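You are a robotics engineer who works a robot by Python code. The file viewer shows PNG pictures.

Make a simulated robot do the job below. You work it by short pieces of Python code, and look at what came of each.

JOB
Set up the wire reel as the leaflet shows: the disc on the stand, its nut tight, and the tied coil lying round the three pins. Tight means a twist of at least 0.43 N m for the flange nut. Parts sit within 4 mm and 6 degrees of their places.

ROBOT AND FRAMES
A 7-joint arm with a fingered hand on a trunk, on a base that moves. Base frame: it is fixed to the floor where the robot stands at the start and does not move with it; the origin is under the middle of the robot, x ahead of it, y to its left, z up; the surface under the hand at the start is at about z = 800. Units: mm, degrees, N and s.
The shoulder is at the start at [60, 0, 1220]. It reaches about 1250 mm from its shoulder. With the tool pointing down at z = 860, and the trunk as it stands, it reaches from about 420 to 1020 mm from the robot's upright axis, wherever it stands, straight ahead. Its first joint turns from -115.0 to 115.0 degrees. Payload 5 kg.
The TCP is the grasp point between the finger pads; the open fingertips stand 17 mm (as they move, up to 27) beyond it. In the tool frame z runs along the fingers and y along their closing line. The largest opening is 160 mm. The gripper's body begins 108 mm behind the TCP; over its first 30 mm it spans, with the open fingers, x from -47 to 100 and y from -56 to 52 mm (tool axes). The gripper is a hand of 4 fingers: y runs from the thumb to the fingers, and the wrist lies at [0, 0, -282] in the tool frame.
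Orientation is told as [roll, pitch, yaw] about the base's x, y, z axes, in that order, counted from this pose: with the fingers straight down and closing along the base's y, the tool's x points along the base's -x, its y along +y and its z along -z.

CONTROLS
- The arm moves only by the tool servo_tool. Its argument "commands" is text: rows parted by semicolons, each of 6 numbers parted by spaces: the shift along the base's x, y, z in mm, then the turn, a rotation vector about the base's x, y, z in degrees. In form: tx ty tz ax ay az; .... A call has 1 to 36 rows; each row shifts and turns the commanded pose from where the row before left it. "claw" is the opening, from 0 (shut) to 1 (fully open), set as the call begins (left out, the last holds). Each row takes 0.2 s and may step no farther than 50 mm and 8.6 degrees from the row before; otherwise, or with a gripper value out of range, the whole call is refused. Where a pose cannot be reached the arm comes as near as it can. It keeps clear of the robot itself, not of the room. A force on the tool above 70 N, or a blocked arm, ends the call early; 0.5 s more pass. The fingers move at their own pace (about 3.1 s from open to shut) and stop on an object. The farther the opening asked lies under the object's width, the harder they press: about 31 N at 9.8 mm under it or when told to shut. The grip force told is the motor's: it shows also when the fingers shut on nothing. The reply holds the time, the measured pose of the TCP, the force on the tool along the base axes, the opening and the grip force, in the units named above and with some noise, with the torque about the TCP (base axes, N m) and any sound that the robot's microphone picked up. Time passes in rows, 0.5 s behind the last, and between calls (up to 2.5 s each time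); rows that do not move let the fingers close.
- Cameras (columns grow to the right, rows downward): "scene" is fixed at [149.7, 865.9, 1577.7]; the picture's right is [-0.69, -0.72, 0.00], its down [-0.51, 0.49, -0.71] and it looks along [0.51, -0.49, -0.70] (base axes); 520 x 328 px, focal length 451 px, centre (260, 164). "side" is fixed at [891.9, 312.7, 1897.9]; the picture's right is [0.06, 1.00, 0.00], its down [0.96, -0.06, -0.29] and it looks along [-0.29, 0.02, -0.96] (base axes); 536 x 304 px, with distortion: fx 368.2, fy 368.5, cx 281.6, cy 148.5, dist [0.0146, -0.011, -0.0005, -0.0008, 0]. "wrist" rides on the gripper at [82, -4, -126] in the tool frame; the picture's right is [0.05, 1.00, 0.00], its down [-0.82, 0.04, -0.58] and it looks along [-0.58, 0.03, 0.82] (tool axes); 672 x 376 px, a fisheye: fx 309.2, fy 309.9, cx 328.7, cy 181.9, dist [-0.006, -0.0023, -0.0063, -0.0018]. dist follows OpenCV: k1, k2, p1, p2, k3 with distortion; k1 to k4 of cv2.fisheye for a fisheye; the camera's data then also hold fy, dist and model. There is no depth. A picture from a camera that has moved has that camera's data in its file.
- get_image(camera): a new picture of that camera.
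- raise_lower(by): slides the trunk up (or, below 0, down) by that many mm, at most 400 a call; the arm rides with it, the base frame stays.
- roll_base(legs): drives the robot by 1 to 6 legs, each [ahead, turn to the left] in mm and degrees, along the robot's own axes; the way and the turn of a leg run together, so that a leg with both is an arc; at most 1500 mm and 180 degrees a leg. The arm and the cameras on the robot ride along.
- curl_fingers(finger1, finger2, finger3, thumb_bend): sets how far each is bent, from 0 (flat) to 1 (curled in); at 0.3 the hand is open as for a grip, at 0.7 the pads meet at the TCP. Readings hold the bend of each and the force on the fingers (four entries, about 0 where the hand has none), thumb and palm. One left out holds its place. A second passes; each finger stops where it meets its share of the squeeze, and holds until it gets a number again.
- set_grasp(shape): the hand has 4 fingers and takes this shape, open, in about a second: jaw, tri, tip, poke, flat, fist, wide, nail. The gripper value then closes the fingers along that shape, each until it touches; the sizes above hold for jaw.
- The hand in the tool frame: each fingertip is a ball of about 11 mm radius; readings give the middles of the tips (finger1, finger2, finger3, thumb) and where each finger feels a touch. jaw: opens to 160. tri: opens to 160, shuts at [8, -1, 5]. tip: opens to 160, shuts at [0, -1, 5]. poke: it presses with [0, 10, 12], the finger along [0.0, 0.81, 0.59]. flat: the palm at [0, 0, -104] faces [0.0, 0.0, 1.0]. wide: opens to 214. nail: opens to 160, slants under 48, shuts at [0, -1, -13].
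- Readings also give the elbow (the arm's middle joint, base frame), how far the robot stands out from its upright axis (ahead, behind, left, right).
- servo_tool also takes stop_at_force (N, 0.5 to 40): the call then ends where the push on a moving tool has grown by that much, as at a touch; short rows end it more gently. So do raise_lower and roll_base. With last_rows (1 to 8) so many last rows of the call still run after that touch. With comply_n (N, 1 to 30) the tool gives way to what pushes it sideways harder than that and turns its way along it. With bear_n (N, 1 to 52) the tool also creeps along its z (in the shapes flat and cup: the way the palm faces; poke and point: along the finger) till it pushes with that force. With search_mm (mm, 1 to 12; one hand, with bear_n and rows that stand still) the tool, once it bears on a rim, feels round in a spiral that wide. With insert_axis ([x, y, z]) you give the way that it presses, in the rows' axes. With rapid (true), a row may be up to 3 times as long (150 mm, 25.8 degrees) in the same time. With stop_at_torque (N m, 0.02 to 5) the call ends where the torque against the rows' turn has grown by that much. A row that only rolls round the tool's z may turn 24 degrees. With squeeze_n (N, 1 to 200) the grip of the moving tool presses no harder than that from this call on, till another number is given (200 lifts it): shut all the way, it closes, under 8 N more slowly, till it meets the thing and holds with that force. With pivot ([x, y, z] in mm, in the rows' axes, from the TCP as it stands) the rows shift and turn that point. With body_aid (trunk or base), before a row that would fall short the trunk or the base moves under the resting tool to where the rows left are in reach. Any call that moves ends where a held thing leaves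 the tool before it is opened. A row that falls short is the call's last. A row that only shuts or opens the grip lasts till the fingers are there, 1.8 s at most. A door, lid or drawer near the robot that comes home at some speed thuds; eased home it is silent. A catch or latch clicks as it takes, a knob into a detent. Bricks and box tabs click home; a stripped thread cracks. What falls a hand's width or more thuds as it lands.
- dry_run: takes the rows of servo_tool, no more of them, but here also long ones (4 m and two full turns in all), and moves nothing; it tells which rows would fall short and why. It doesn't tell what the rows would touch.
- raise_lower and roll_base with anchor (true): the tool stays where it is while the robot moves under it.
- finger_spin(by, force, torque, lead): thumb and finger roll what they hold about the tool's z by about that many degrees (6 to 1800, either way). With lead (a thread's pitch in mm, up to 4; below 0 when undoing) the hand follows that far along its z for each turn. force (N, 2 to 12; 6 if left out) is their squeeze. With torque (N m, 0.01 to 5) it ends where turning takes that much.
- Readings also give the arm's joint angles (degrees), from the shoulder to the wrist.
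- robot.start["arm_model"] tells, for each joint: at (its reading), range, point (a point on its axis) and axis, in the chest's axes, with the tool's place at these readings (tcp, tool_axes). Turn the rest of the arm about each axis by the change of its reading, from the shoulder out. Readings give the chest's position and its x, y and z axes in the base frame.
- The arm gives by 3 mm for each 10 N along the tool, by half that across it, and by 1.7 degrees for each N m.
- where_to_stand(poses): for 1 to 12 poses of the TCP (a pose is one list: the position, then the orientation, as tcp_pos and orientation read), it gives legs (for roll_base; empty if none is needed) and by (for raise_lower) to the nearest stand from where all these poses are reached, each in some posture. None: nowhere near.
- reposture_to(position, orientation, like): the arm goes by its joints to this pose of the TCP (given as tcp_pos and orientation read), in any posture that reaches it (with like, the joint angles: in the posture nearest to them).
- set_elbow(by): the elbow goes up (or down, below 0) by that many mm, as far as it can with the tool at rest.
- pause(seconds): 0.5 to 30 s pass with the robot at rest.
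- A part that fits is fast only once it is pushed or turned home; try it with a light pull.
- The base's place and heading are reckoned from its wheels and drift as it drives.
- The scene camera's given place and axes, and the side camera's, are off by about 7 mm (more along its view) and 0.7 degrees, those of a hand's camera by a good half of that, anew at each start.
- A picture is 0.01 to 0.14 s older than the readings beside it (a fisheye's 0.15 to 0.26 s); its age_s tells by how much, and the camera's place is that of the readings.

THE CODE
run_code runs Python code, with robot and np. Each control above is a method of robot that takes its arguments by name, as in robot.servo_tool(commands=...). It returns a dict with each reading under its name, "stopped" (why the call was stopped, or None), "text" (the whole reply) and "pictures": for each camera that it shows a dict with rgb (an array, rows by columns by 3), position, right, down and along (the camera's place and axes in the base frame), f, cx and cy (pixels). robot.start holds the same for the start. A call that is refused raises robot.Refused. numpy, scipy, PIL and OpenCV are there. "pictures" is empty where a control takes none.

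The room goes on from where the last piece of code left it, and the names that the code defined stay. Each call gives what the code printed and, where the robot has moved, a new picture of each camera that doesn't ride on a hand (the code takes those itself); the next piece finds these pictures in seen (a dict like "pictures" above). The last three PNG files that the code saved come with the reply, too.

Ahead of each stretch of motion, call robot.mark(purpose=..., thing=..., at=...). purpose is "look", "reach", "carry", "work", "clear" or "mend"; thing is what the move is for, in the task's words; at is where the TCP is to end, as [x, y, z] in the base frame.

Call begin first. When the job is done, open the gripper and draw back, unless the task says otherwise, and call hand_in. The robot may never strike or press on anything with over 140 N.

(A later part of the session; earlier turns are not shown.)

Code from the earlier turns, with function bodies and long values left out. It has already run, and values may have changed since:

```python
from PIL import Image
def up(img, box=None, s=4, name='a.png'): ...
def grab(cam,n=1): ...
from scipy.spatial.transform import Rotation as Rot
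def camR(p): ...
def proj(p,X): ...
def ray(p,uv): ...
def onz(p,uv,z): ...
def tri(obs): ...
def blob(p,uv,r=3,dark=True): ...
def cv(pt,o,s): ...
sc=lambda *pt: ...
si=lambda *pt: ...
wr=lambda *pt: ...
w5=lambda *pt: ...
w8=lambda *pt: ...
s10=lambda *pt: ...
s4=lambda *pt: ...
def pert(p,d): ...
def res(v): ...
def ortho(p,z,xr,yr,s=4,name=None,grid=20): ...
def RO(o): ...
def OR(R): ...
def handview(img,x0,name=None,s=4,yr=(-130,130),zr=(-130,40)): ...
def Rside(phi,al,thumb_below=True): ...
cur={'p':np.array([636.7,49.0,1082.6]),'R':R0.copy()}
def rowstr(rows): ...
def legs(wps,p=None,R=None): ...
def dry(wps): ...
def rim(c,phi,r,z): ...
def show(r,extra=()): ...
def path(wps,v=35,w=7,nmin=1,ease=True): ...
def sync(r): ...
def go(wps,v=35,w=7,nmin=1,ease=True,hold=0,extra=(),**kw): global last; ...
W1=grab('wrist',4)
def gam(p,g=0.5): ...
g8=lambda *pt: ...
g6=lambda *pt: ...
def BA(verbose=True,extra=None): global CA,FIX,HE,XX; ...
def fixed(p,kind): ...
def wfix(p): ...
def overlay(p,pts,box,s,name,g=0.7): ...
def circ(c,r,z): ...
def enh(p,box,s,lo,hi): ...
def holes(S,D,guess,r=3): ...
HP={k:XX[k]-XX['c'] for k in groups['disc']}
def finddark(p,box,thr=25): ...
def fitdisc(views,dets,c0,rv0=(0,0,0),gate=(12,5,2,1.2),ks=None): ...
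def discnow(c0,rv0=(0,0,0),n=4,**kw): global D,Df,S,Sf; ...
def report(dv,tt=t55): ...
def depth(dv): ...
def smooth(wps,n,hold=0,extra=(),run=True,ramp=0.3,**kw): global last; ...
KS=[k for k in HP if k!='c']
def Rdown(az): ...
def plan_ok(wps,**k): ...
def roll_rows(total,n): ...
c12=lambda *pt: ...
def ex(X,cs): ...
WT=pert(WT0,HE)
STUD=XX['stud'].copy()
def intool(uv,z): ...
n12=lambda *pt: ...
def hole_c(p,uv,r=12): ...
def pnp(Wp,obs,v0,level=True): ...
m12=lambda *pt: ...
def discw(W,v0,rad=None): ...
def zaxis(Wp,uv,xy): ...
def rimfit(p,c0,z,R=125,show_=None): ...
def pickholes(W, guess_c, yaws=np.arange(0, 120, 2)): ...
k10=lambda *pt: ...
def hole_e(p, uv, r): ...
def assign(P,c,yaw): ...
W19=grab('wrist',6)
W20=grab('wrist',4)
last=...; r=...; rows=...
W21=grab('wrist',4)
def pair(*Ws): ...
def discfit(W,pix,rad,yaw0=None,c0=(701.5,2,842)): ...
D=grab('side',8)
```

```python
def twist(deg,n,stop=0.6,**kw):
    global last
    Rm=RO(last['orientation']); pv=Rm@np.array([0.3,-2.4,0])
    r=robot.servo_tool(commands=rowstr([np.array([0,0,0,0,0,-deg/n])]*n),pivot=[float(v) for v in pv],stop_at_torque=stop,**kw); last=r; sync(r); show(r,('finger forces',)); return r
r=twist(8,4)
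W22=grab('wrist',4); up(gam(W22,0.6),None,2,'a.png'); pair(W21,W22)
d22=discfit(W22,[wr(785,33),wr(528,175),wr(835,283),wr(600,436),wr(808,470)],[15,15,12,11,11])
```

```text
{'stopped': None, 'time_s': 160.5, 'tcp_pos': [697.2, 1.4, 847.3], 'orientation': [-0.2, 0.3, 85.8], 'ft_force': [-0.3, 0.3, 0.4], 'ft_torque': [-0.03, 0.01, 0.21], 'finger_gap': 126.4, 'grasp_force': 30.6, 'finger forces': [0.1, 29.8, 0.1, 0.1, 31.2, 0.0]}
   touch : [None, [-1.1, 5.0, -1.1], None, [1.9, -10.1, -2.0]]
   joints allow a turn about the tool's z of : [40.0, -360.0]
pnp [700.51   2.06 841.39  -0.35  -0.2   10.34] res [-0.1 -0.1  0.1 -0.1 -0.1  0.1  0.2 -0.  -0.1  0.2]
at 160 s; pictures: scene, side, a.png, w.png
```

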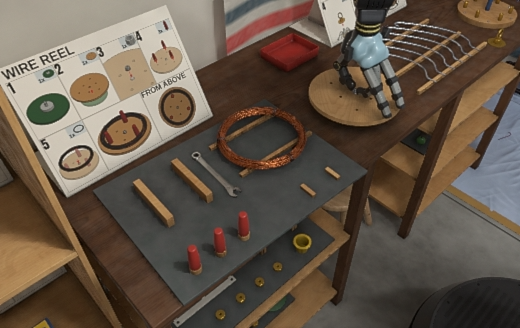

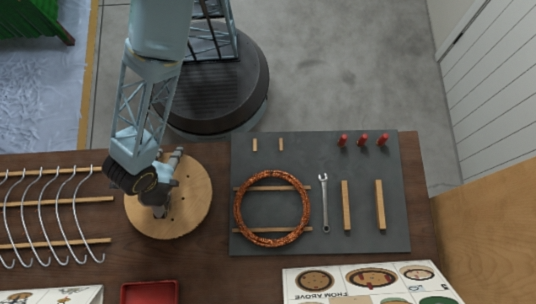

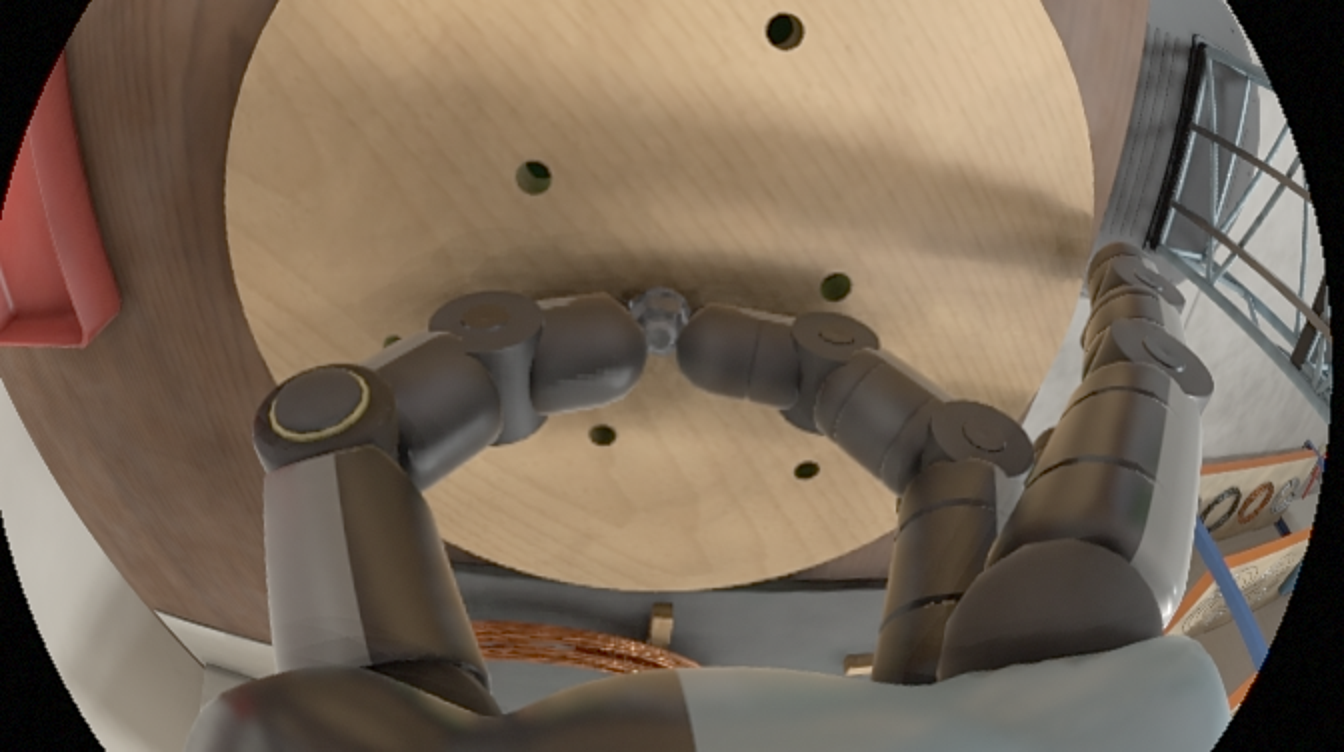

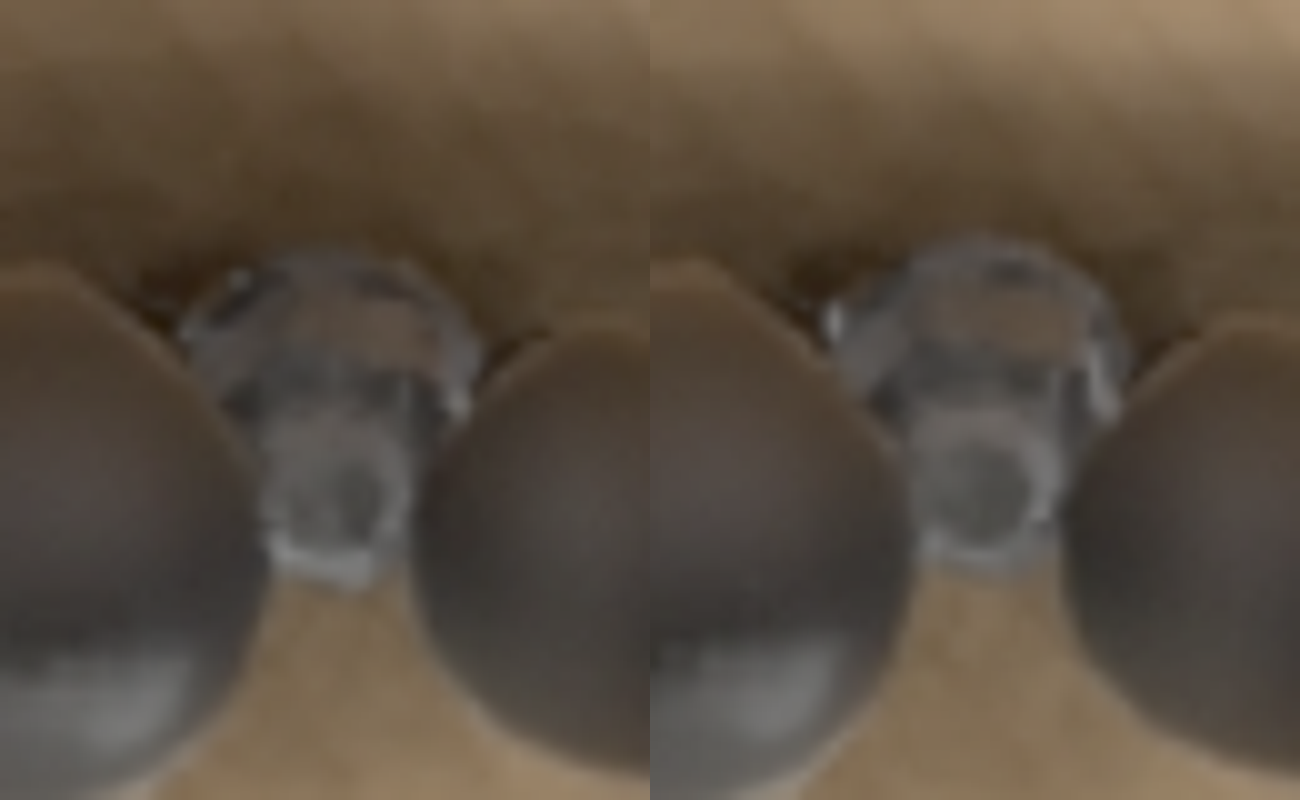

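```python
Dn=grab('side',8); Sn=grab('scene',8)
a=ortho(fixed(D,'side'),842.8,(570,835),(-130,135),2.6); b=ortho(fixed(Dn,'side'),842.8,(570,835),(-130,135),2.6)
Image.fromarray(np.hstack([a,b])).save('a.png')
for P_ in (D,Dn):
    Pf=fixed(P_,'side'); d=finddark(P_,(140,170,195,225)); X=onz(Pf,d,842.8); v=X[:,:2]-[702.5,2.1]; print(np.c_[np.hypot(*v.T),np.degrees(np.arctan2(v[:,1],v[:,0]))].round(1).tolist())
a=ortho(fixed(Dn,'side'),815,(650,850),(410,490),6,None,10); b=ortho(fixed(Sn,'scene'),815,(650,850),(410,490),6,None,10); c_=ortho(wfix(W1),815,(650,850),(410,490),6,None,10)
Image.fromarray(np.hstack([a,b,c_])).save('b.png')
```

```text
[[74.1, 131.6], [43.8, 69.8]]
[[74.2, 131.6], [43.0, 69.6]]
at 160 s; pictures: a.png, b.png
```

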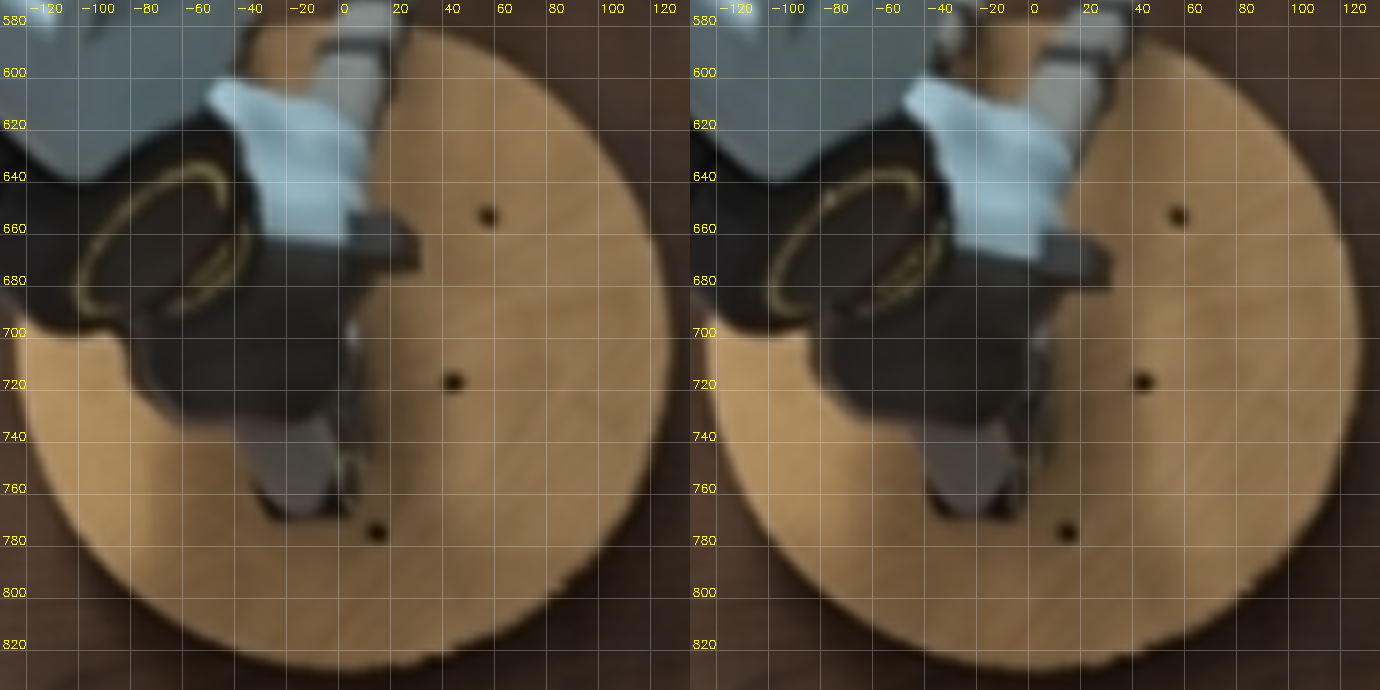

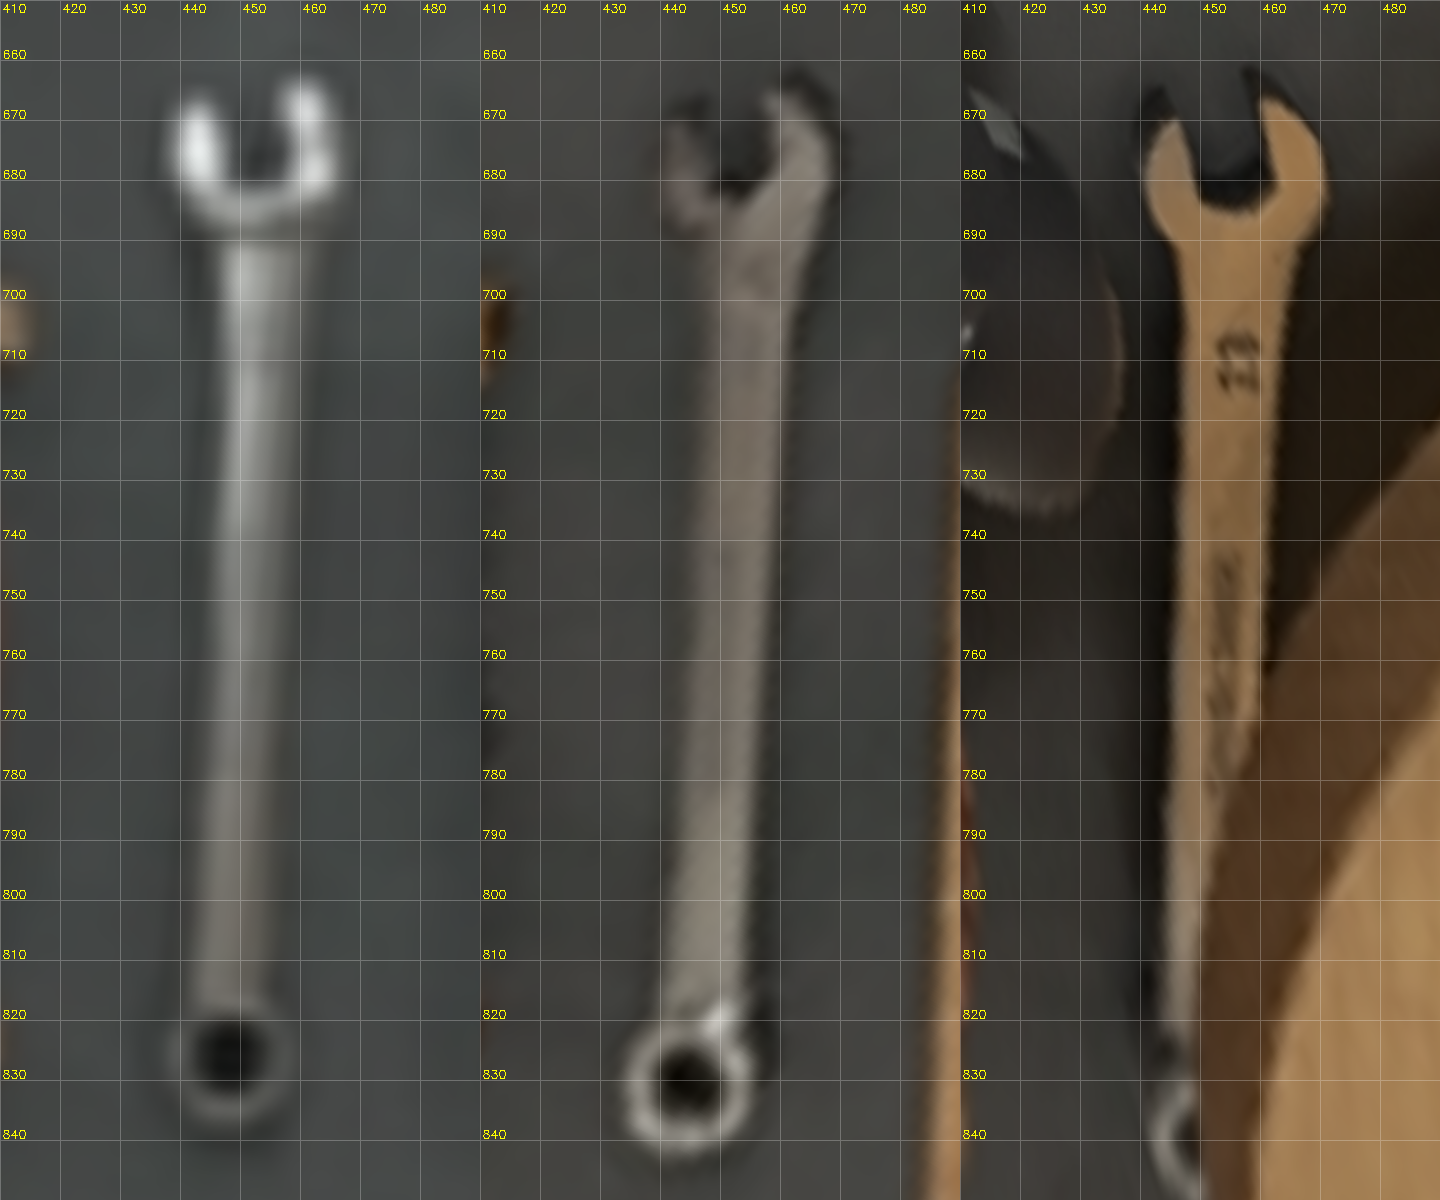

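```python
robot.mark(purpose='reach',thing='spanner for the flange nut',at=[752.,451.,828.])
sync(last); p0=cur['p'].copy(); R_=cur['R']
r=robot.servo_tool(commands=rowstr([np.zeros(6)]*2+[np.array([0,0,6,0,0,0]),np.array([0,0,12,0,0,0])]),claw=30/160); last=r; show(r,('finger forces',))
cur['p']=p0+[0,0,18]
W23=grab('wrist',6); W23['tcp']=(np.array(r['tcp_pos']),RO(r['orientation']))
AZ=-92.6
wps=[(np.array([703,50,905.]),Rdown(176+14)),(np.array([745,380,920.]),Rdown(AZ-8)),(np.array([752,451,915.]),Rdown(AZ))]
if plan_ok(wps,v=36,w=7):
    r=go(wps,v=36,w=7,extra=('joint angles',))
    r=robot.set_grasp(shape='tip'); show(r,('fingertips',))
    r=go([(np.array([752,451,866.]),Rdown(AZ))],v=4.2,claw=17/160,hold=3,extra=('fingertips','joint angles'))
    W24=grab('wrist',6); up(gam(W24,0.6),None,2,'w.png')
    Image.fromarray(np.vstack([handview(W24['rgb'],12,s=6,yr=(-100,100),zr=(-80,40))])).save('a.png')
up(gam(W23,0.6),(290,90,380,180),8,'b.png')
```

```text
{'stopped': None, 'time_s': 163.0, 'tcp_pos': [699.1, 2.8, 863.6], 'orientation': [-0.4, 0.3, 85.4], 'ft_force': [0.7, 0.1, -0.2], 'ft_torque': [0.03, 0.0, 0.03], 'finger_gap': 30.8, 'grasp_force': 0.0, 'finger forces': [0.0, 0.0, 0.0, 0.0, 0.1, 0.0]}
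   joints allow a turn about the tool's z of : [40.0, -360.0]
16 every row is in reach
{'stopped': None, 'time_s': 166.6, 'tcp_pos': [752.2, 451.1, 910.7], 'orientation': [0.1, 0.1, 177.0], 'ft_force': [0.6, 0.2, 0.7], 'ft_torque': [0.01, -0.01, 0.05], 'finger_gap': 30.8, 'grasp_force': 0.0, 'joint angles': [-47.5, 60.1, -25.9, 72.0, 27.8, 54.0, 109.6]}
   joints allow a turn about the tool's z of : [80.0, -330.0]
  cmd [752. 451. 915.] [  0.    0.  177.4]
{'stopped': None, 'time_s': 167.5, 'tcp_pos': [752.1, 450.8, 910.7], 'orientation': [0.0, 0.0, 177.1], 'ft_force': [0.3, -0.2, 0.1], 'ft_torque': [0.01, -0.02, 0.0], 'finger_gap': 157.8, 'grasp_force': 0.1, 'fingertips': [[30.4, 125.5, -15.4], [-0.5, 88.5, 5.7], [-29.9, 124.9, -15.3], [0.1, -87.9, 4.5]]}
{'stopped': None, 'time_s': 171.2, 'tcp_pos': [752.1, 452.0, 864.5], 'orientation': [0.1, 0.0, 177.1], 'ft_force': [0.8, 0.0, 0.7], 'ft_torque': [-0.01, 0.0, 0.02], 'finger_gap': 17.0, 'grasp_force': 0.1, 'fingertips': [[30.4, 125.5, -15.4], [-0.5, 18.1, 6.2], [-29.9, 123.5, -14.0], [0.1, -22.6, 3.6]], 'joint angles': [-46.8, 63.4, -24.7, 71.7, 28.7, 50.9, 109.1]}
   mean force : [0.07, -0.22, -0.01]
   joints allow a turn about the tool's z of : [80.0, -330.0]
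  cmd [752. 451. 866.] [  0.    0.  177.4]
at 171 s; pictures: scene, side, w.png, a.png, b.png
```

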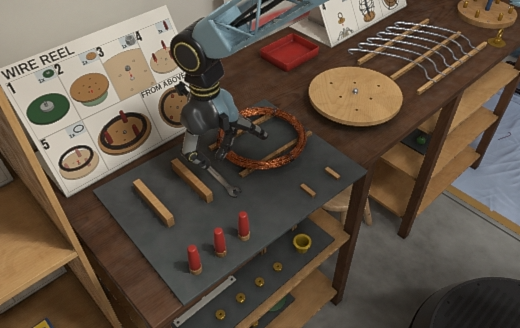

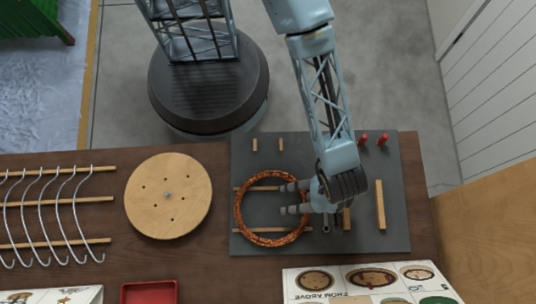

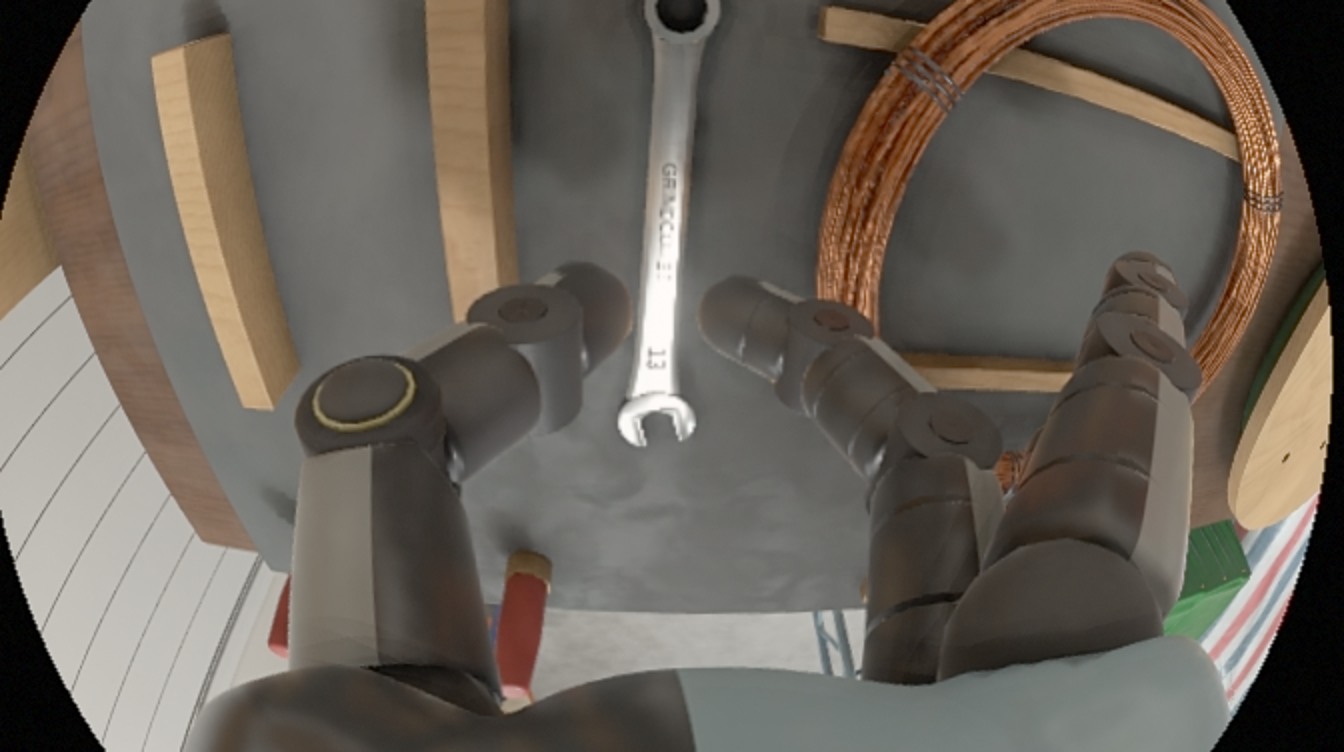

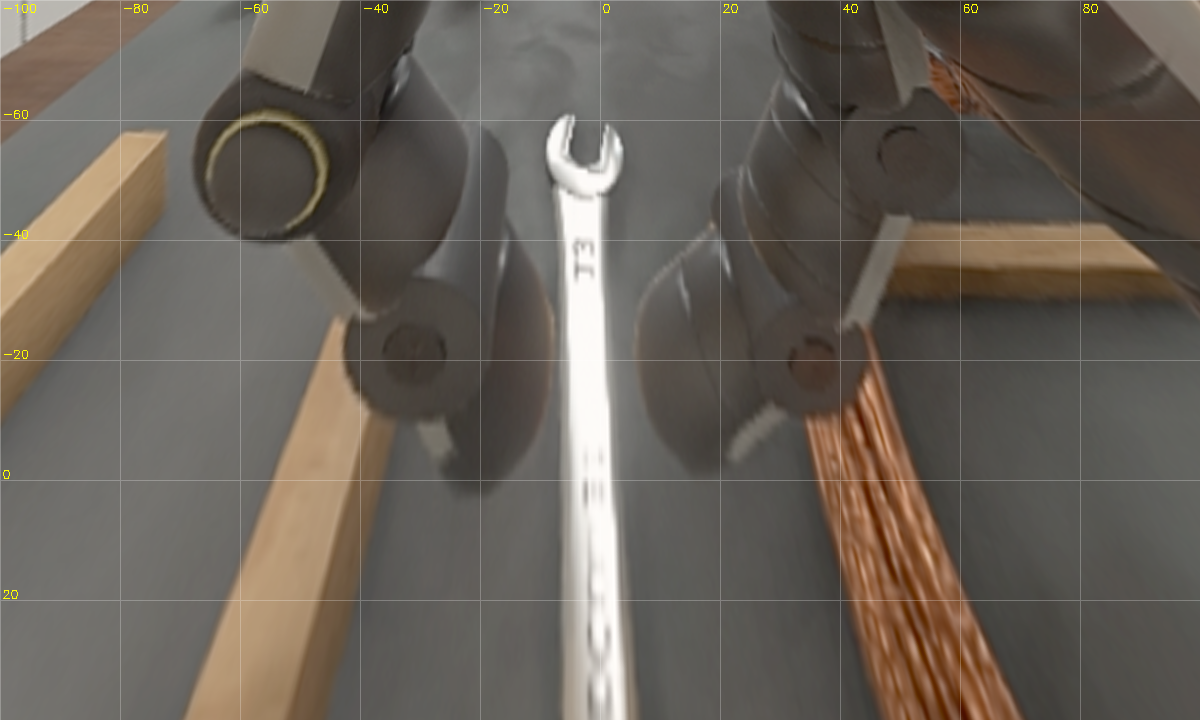

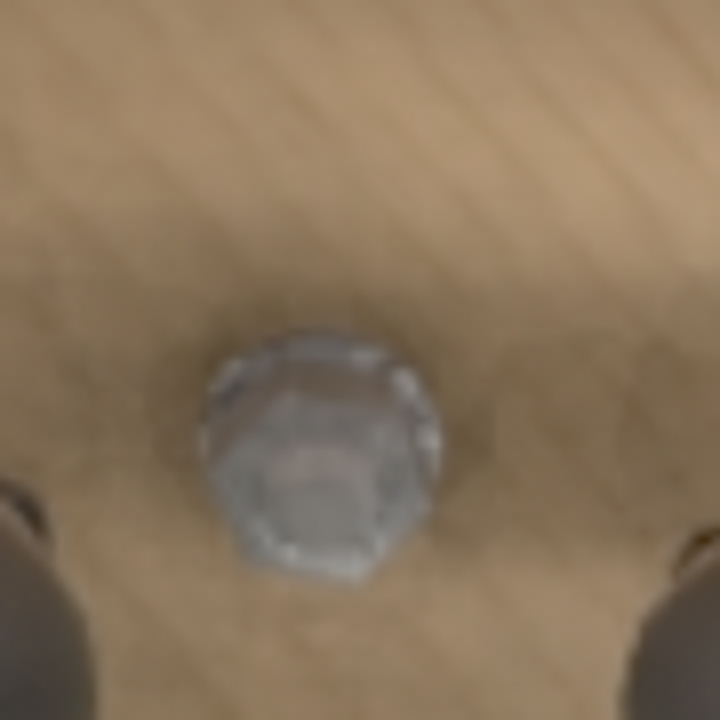

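```python
import inspect
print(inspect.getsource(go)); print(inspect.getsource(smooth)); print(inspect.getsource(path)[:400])
W=grab('wrist',4); S=grab('scene',4); D=grab('side',4)
up(gam(W,0.7),None,2,'a.png'); up(gam(S,0.7),None,2.5,'b.png'); up(gam(D,0.7),None,2.5,'c.png')
```

```text
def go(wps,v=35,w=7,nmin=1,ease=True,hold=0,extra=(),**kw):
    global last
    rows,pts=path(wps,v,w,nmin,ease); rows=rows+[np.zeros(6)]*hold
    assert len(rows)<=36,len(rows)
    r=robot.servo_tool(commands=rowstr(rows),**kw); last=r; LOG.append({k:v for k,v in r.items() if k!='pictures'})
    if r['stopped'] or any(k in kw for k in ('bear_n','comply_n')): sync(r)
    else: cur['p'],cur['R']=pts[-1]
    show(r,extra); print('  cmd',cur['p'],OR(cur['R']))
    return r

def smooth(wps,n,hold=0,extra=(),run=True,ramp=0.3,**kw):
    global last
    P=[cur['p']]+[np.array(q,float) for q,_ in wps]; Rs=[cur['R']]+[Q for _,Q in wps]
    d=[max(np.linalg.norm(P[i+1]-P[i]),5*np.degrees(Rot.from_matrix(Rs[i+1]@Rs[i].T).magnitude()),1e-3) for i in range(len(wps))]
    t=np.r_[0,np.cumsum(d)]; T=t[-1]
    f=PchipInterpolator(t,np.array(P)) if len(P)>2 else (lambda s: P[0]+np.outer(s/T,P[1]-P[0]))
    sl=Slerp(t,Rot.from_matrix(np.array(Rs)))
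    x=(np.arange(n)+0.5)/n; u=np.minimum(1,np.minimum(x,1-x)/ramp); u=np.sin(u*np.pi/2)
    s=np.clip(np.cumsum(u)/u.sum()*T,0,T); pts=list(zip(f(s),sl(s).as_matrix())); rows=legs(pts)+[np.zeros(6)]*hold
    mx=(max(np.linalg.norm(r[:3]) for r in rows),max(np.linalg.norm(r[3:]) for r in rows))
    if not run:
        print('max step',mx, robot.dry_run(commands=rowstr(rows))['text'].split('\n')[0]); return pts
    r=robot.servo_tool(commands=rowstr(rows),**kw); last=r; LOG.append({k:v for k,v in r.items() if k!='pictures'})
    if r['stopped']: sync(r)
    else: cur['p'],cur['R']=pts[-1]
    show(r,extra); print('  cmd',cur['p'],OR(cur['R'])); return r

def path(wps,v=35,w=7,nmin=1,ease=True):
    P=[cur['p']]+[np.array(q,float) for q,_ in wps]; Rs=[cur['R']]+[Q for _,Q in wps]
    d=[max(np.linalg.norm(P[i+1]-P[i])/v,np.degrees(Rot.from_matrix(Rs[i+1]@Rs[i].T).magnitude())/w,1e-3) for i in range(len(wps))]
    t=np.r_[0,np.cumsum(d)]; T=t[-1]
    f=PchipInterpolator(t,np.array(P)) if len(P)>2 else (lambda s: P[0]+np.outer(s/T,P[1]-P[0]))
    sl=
at 171 s; pictures: a.png, b.png, c.png
```

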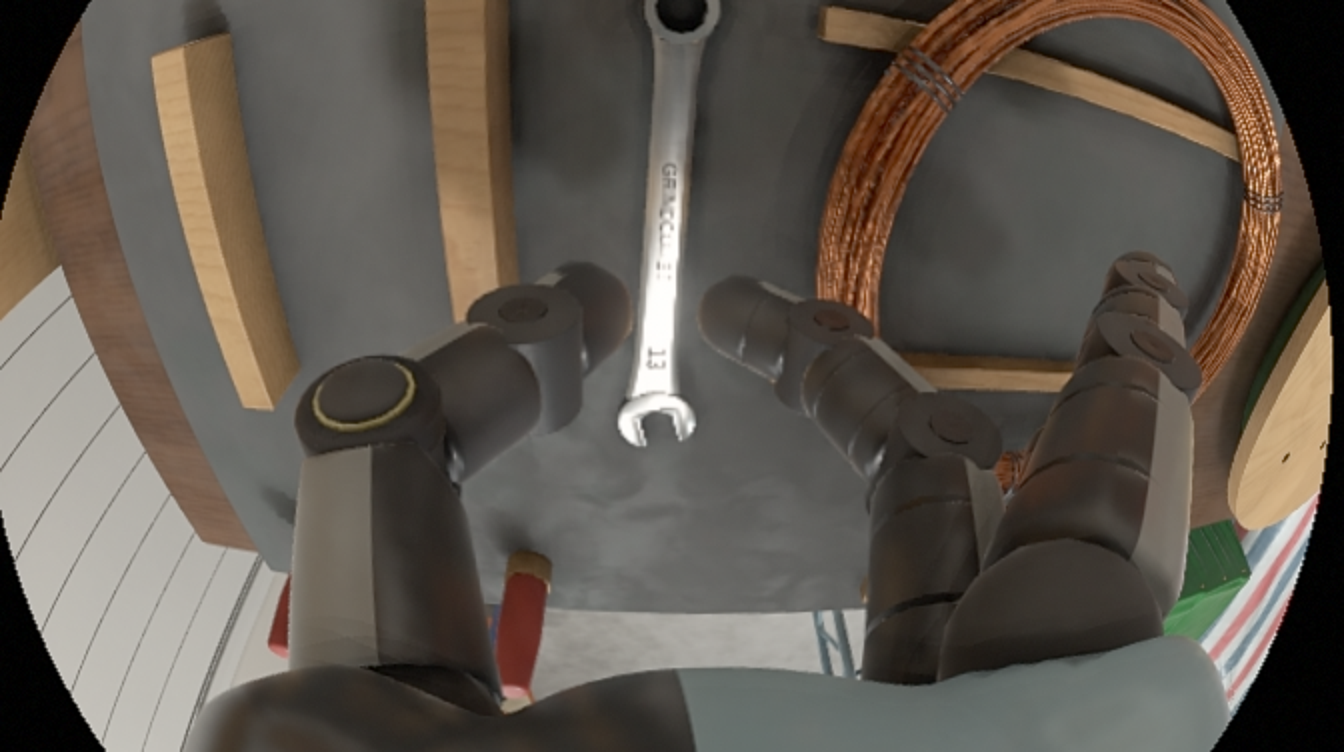

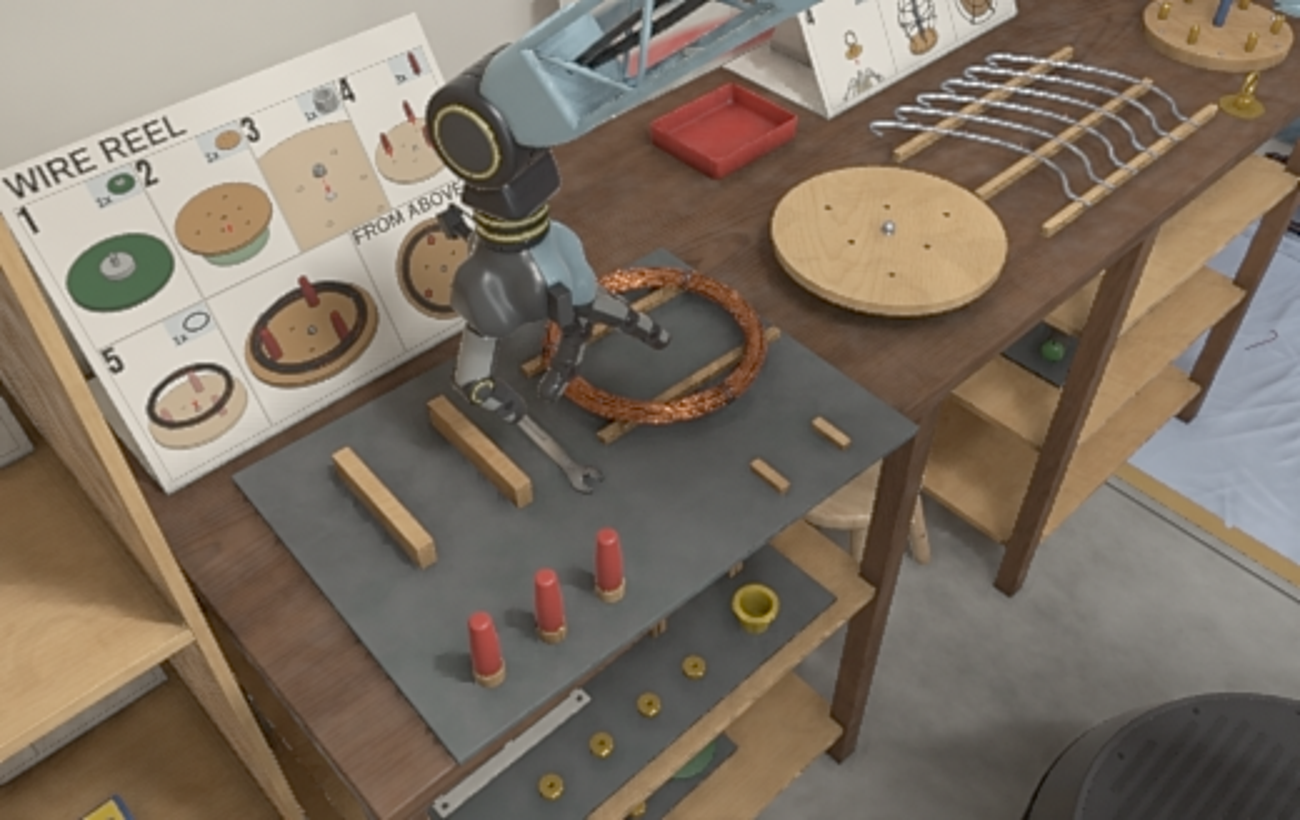

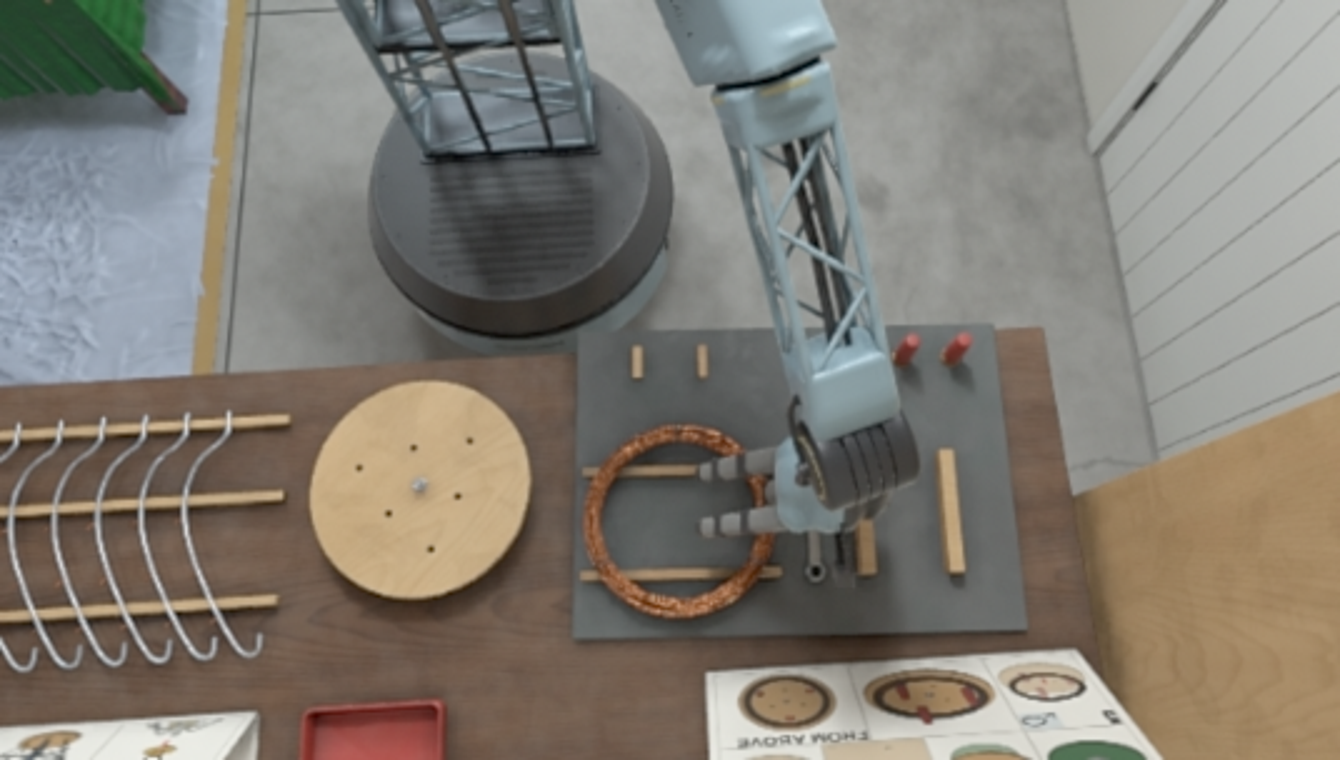

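```python
Wt=dict(WT); Wt['rgb']=W['rgb']
def toolortho(img,z,xr,yr,s=4,name=None,grid=10,g=0.7):
    p=dict(WT); p['rgb']=(255*(img/255.)**g).astype(np.uint8)
    return ortho(p,z,xr,yr,s,name,grid)
toolortho(W['rgb'],49.0,(-100,100),(-70,70),5,'a.png',10,1.0)
print(W.get('tcp'), WT.keys())
```

```text
None dict_keys(['position', 'right', 'down', 'along', 'f', 'cx', 'cy', 'fy', 'dist', 'model', 'age_s', 'rgb', 'frgb'])
at 171 s; pictures: a.png
```

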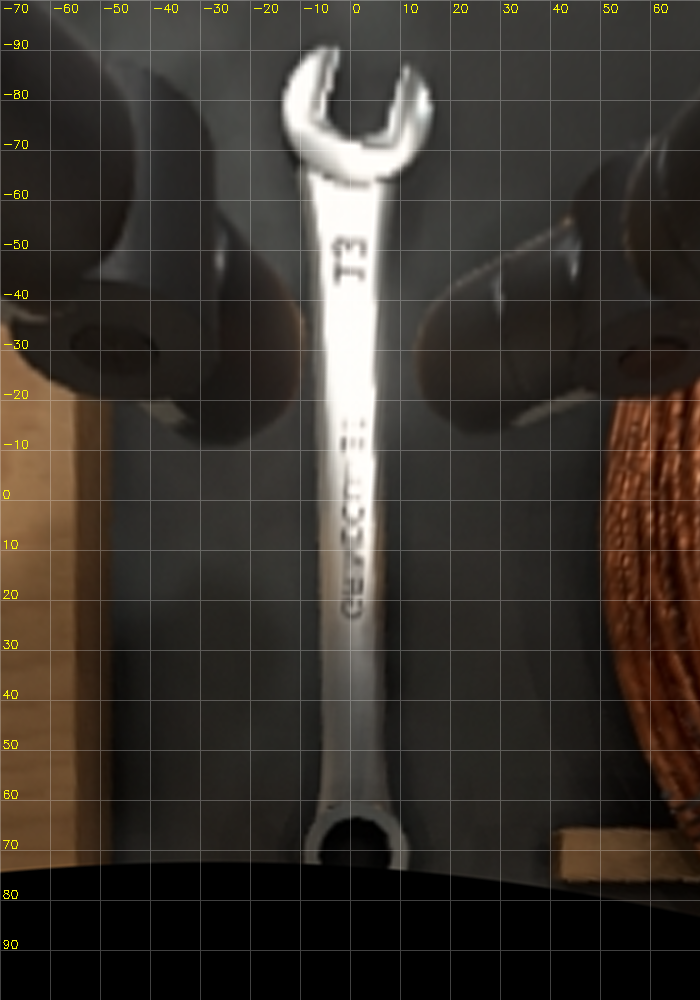

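```python
robot.mark(purpose="reach",thing="spanner",at=[752,451,827])
R=cur['R'].copy()
r=go([((752,451,826.0),R)],v=6,ease=True,hold=2,stop_at_force=2.5,extra=('finger forces','fingertips','mean force'))
W25=grab('wrist',3); W25['tcp']=last['tcp_pos']; up(gam(W25,0.7),None,2,'a.png')
```

```text
{'stopped': "stopped in row 9: the force on the tool changed by as much as was asked; the commanded pose now lies on the row's line, as far along as the tool got", 'time_s': 173.6, 'tcp_pos': [754.3, 450.6, 831.0], 'orientation': [0.1, 0.0, 177.1], 'ft_force': [0.2, 1.1, 1.3], 'ft_torque': [-0.09, -0.02, -0.03], 'finger_gap': 16.9, 'grasp_force': 0.1, 'finger forces': [0.1, 2.0, 0.1, 0.1, 0.0, 0.0], 'fingertips': [[30.4, 125.5, -15.4], [-0.5, 18.1, 6.2], [-29.9, 124.8, -15.5], [0.1, -22.6, 3.6]], 'mean force': None}
   touch : [None, [0.1, 47.0, -5.2], None, None]
   joints allow a turn about the tool's z of : [80.0, -330.0]
   stopped in row 9 : the force on the tool changed by as much as was asked; the commanded pose now lies on the row's line, as far along as the tool got
  cmd [754.3 450.6 831. ] [  0.1   0.  177.1]
at 174 s; pictures: scene, side, a.png
```

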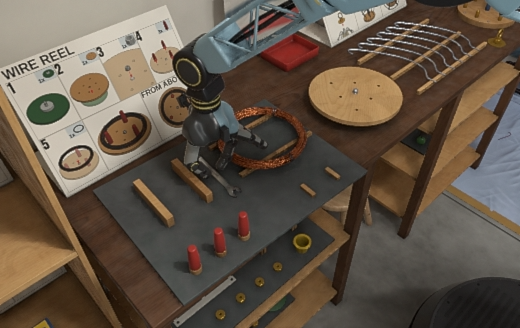

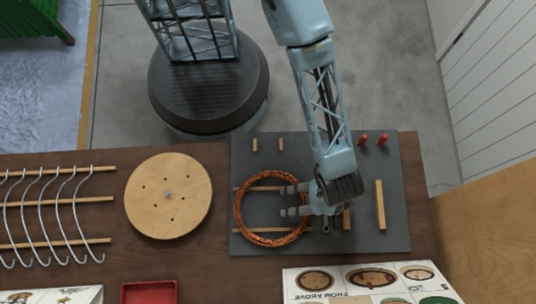

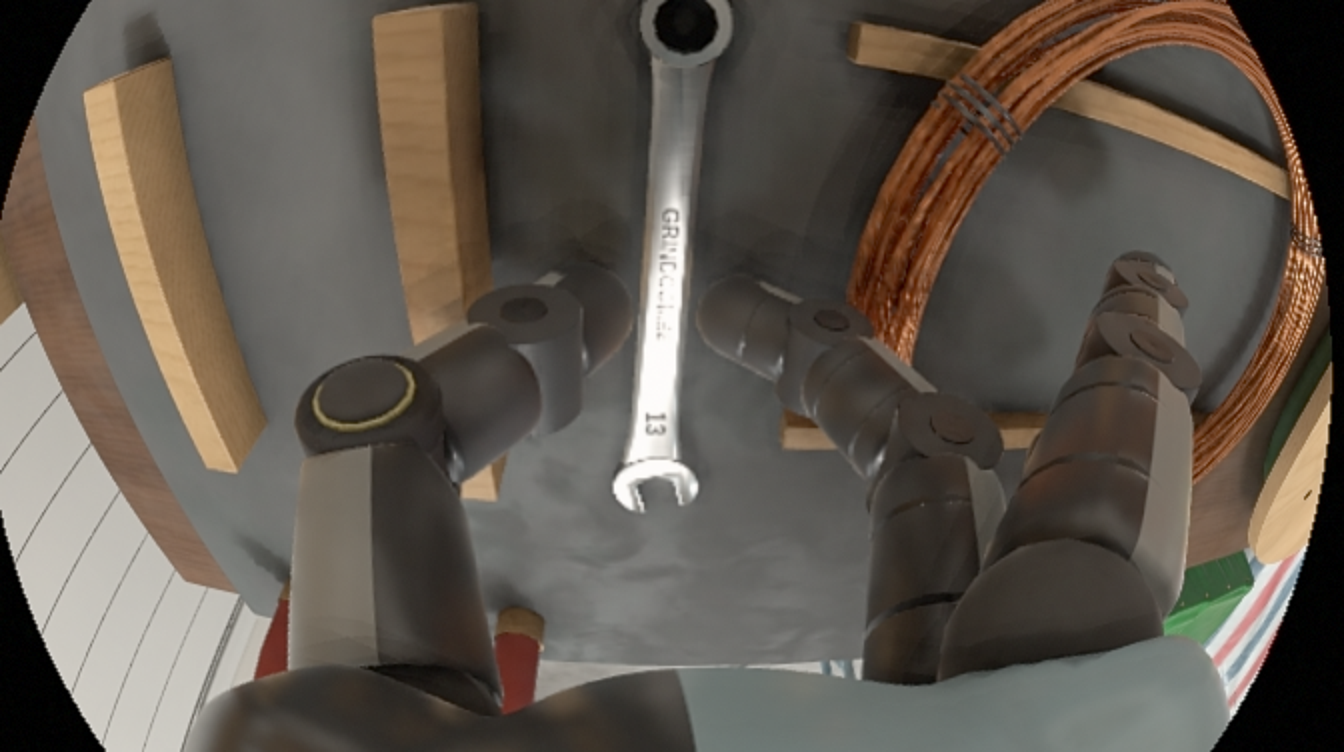

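```python
r=go([((752.5,452.2,830.0),R),((752.5,452.4,825.5),R)],v=1.5,ease=False,hold=2,claw=11/160,stop_at_force=2.5,extra=('finger forces','fingertips','mean force'))
W25=grab('wrist',3); W25['tcp']=last['tcp_pos']; up(gam(W25,0.7),(200,60,470,290),4,'a.png')
```

```text
{'stopped': "stopped in row 5: the force on the tool changed by as much as was asked; the commanded pose now lies on the row's line, as far along as the tool got", 'time_s': 175.0, 'tcp_pos': [751.4, 453.1, 829.4], 'orientation': [0.1, 0.0, 177.4], 'ft_force': [0.4, 0.3, 0.1], 'ft_torque': [-0.05, -0.01, -0.02], 'finger_gap': 11.6, 'grasp_force': 0.1, 'finger forces': [0.0, 0.0, 0.1, 0.1, 0.0, 0.0], 'fingertips': [[30.4, 125.5, -15.4], [-0.7, 16.4, 7.2], [-29.2, 123.9, -13.3], [-0.6, -18.3, 4.0]], 'mean force': None}
   joints allow a turn about the tool's z of : [80.0, -330.0]
   stopped in row 5 : the force on the tool changed by as much as was asked; the commanded pose now lies on the row's line, as far along as the tool got
  cmd [751.4 453.1 829.4] [  0.1   0.  177.4]
at 175 s; pictures: scene, side, a.png
```

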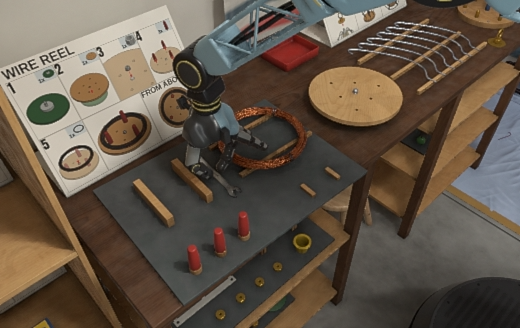

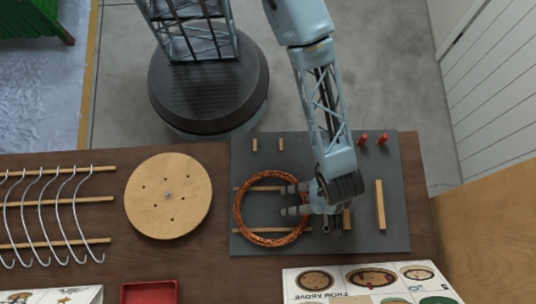

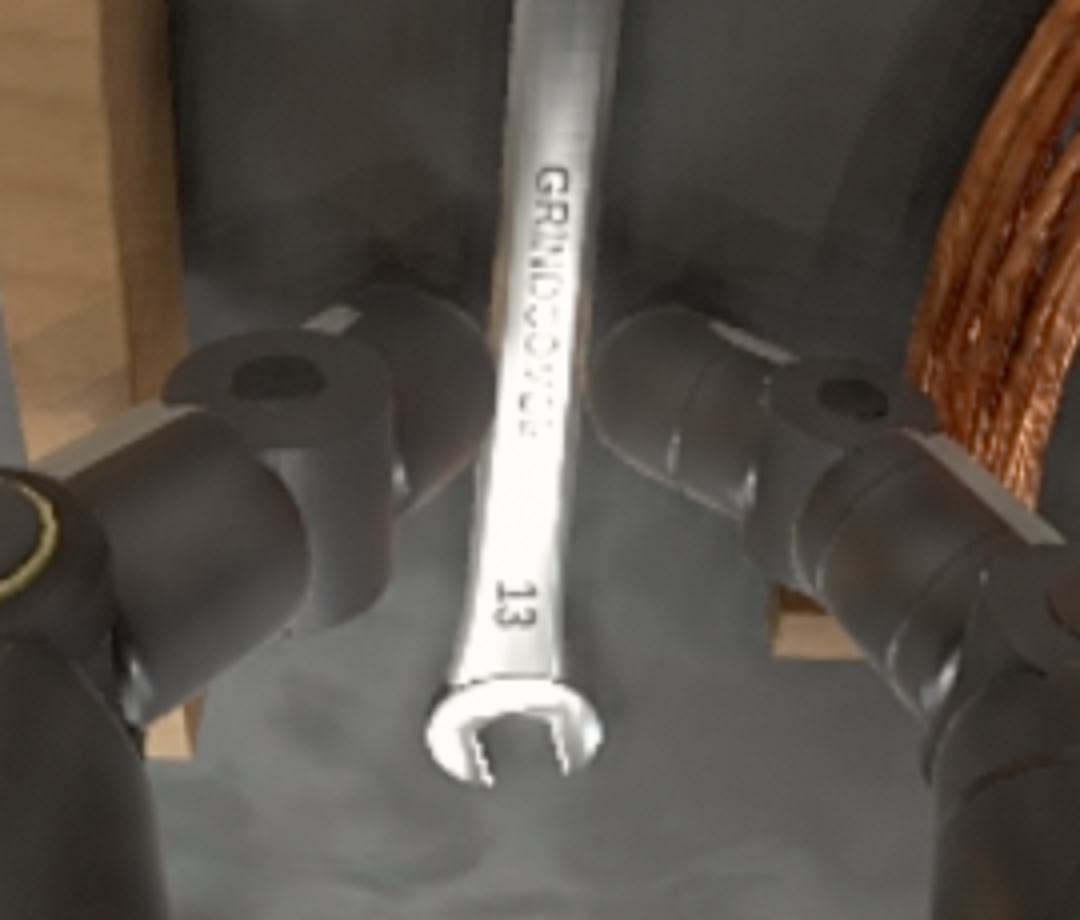

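```python
Z=rowstr([np.zeros(6)]*4)
r=robot.servo_tool(commands=Z,bear_n=4); last=r; sync(r); show(r,('finger forces','fingertips','mean force'))
r=robot.servo_tool(commands=rowstr([np.zeros(6)]*3),claw=0,squeeze_n=12,bear_n=4); last=r; sync(r); show(r,('finger forces','fingertips','mean force','bend'))
W26=grab('wrist',3); W26['tcp']=last['tcp_pos']; up(gam(W26,0.7),None,2,'a.png')
```

```text
{'stopped': None, 'time_s': 176.1, 'tcp_pos': [751.9, 452.7, 828.8], 'orientation': [0.0, 0.0, 177.5], 'ft_force': [-0.8, -0.5, 3.4], 'ft_torque': [0.09, 0.0, 0.02], 'finger_gap': 10.3, 'grasp_force': 0.1, 'finger forces': [0.0, 0.2, 0.1, 0.0, 3.4, 0.0], 'fingertips': [[30.4, 125.5, -15.4], [0.0, 15.9, 7.7], [-29.2, 123.9, -13.3], [0.1, -16.5, 3.2]], 'mean force': [-0.77, -0.07, 3.2]}
   touch : [None, None, None, [0.4, -18.8, 18.6]]
   joints allow a turn about the tool's z of : [80.0, -330.0]
{'stopped': None, 'time_s': 177.2, 'tcp_pos': [751.1, 453.1, 828.2], 'orientation': [0.0, 0.0, 177.4], 'ft_force': [0.2, -0.4, 5.1], 'ft_torque': [-0.01, 0.0, 0.01], 'finger_gap': 0.7, 'grasp_force': 6.9, 'finger forces': [0.0, 5.5, 0.0, 0.0, 4.7, 0.1], 'fingertips': [[30.6, 116.2, -7.7], [-0.5, 9.0, 5.0], [-30.4, 118.9, -10.0], [0.4, -11.9, 3.7]], 'mean force': [-0.28, 0.64, 4.46], 'bend': [0.07, 0.71, 0.07, 0.7]}
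   touch : [None, [0.5, 2.9, 10.5], None, [-0.4, -4.8, 10.9]]
   joints allow a turn about the tool's z of : [80.0, -330.0]
at 177 s; pictures: scene, side, a.png
```

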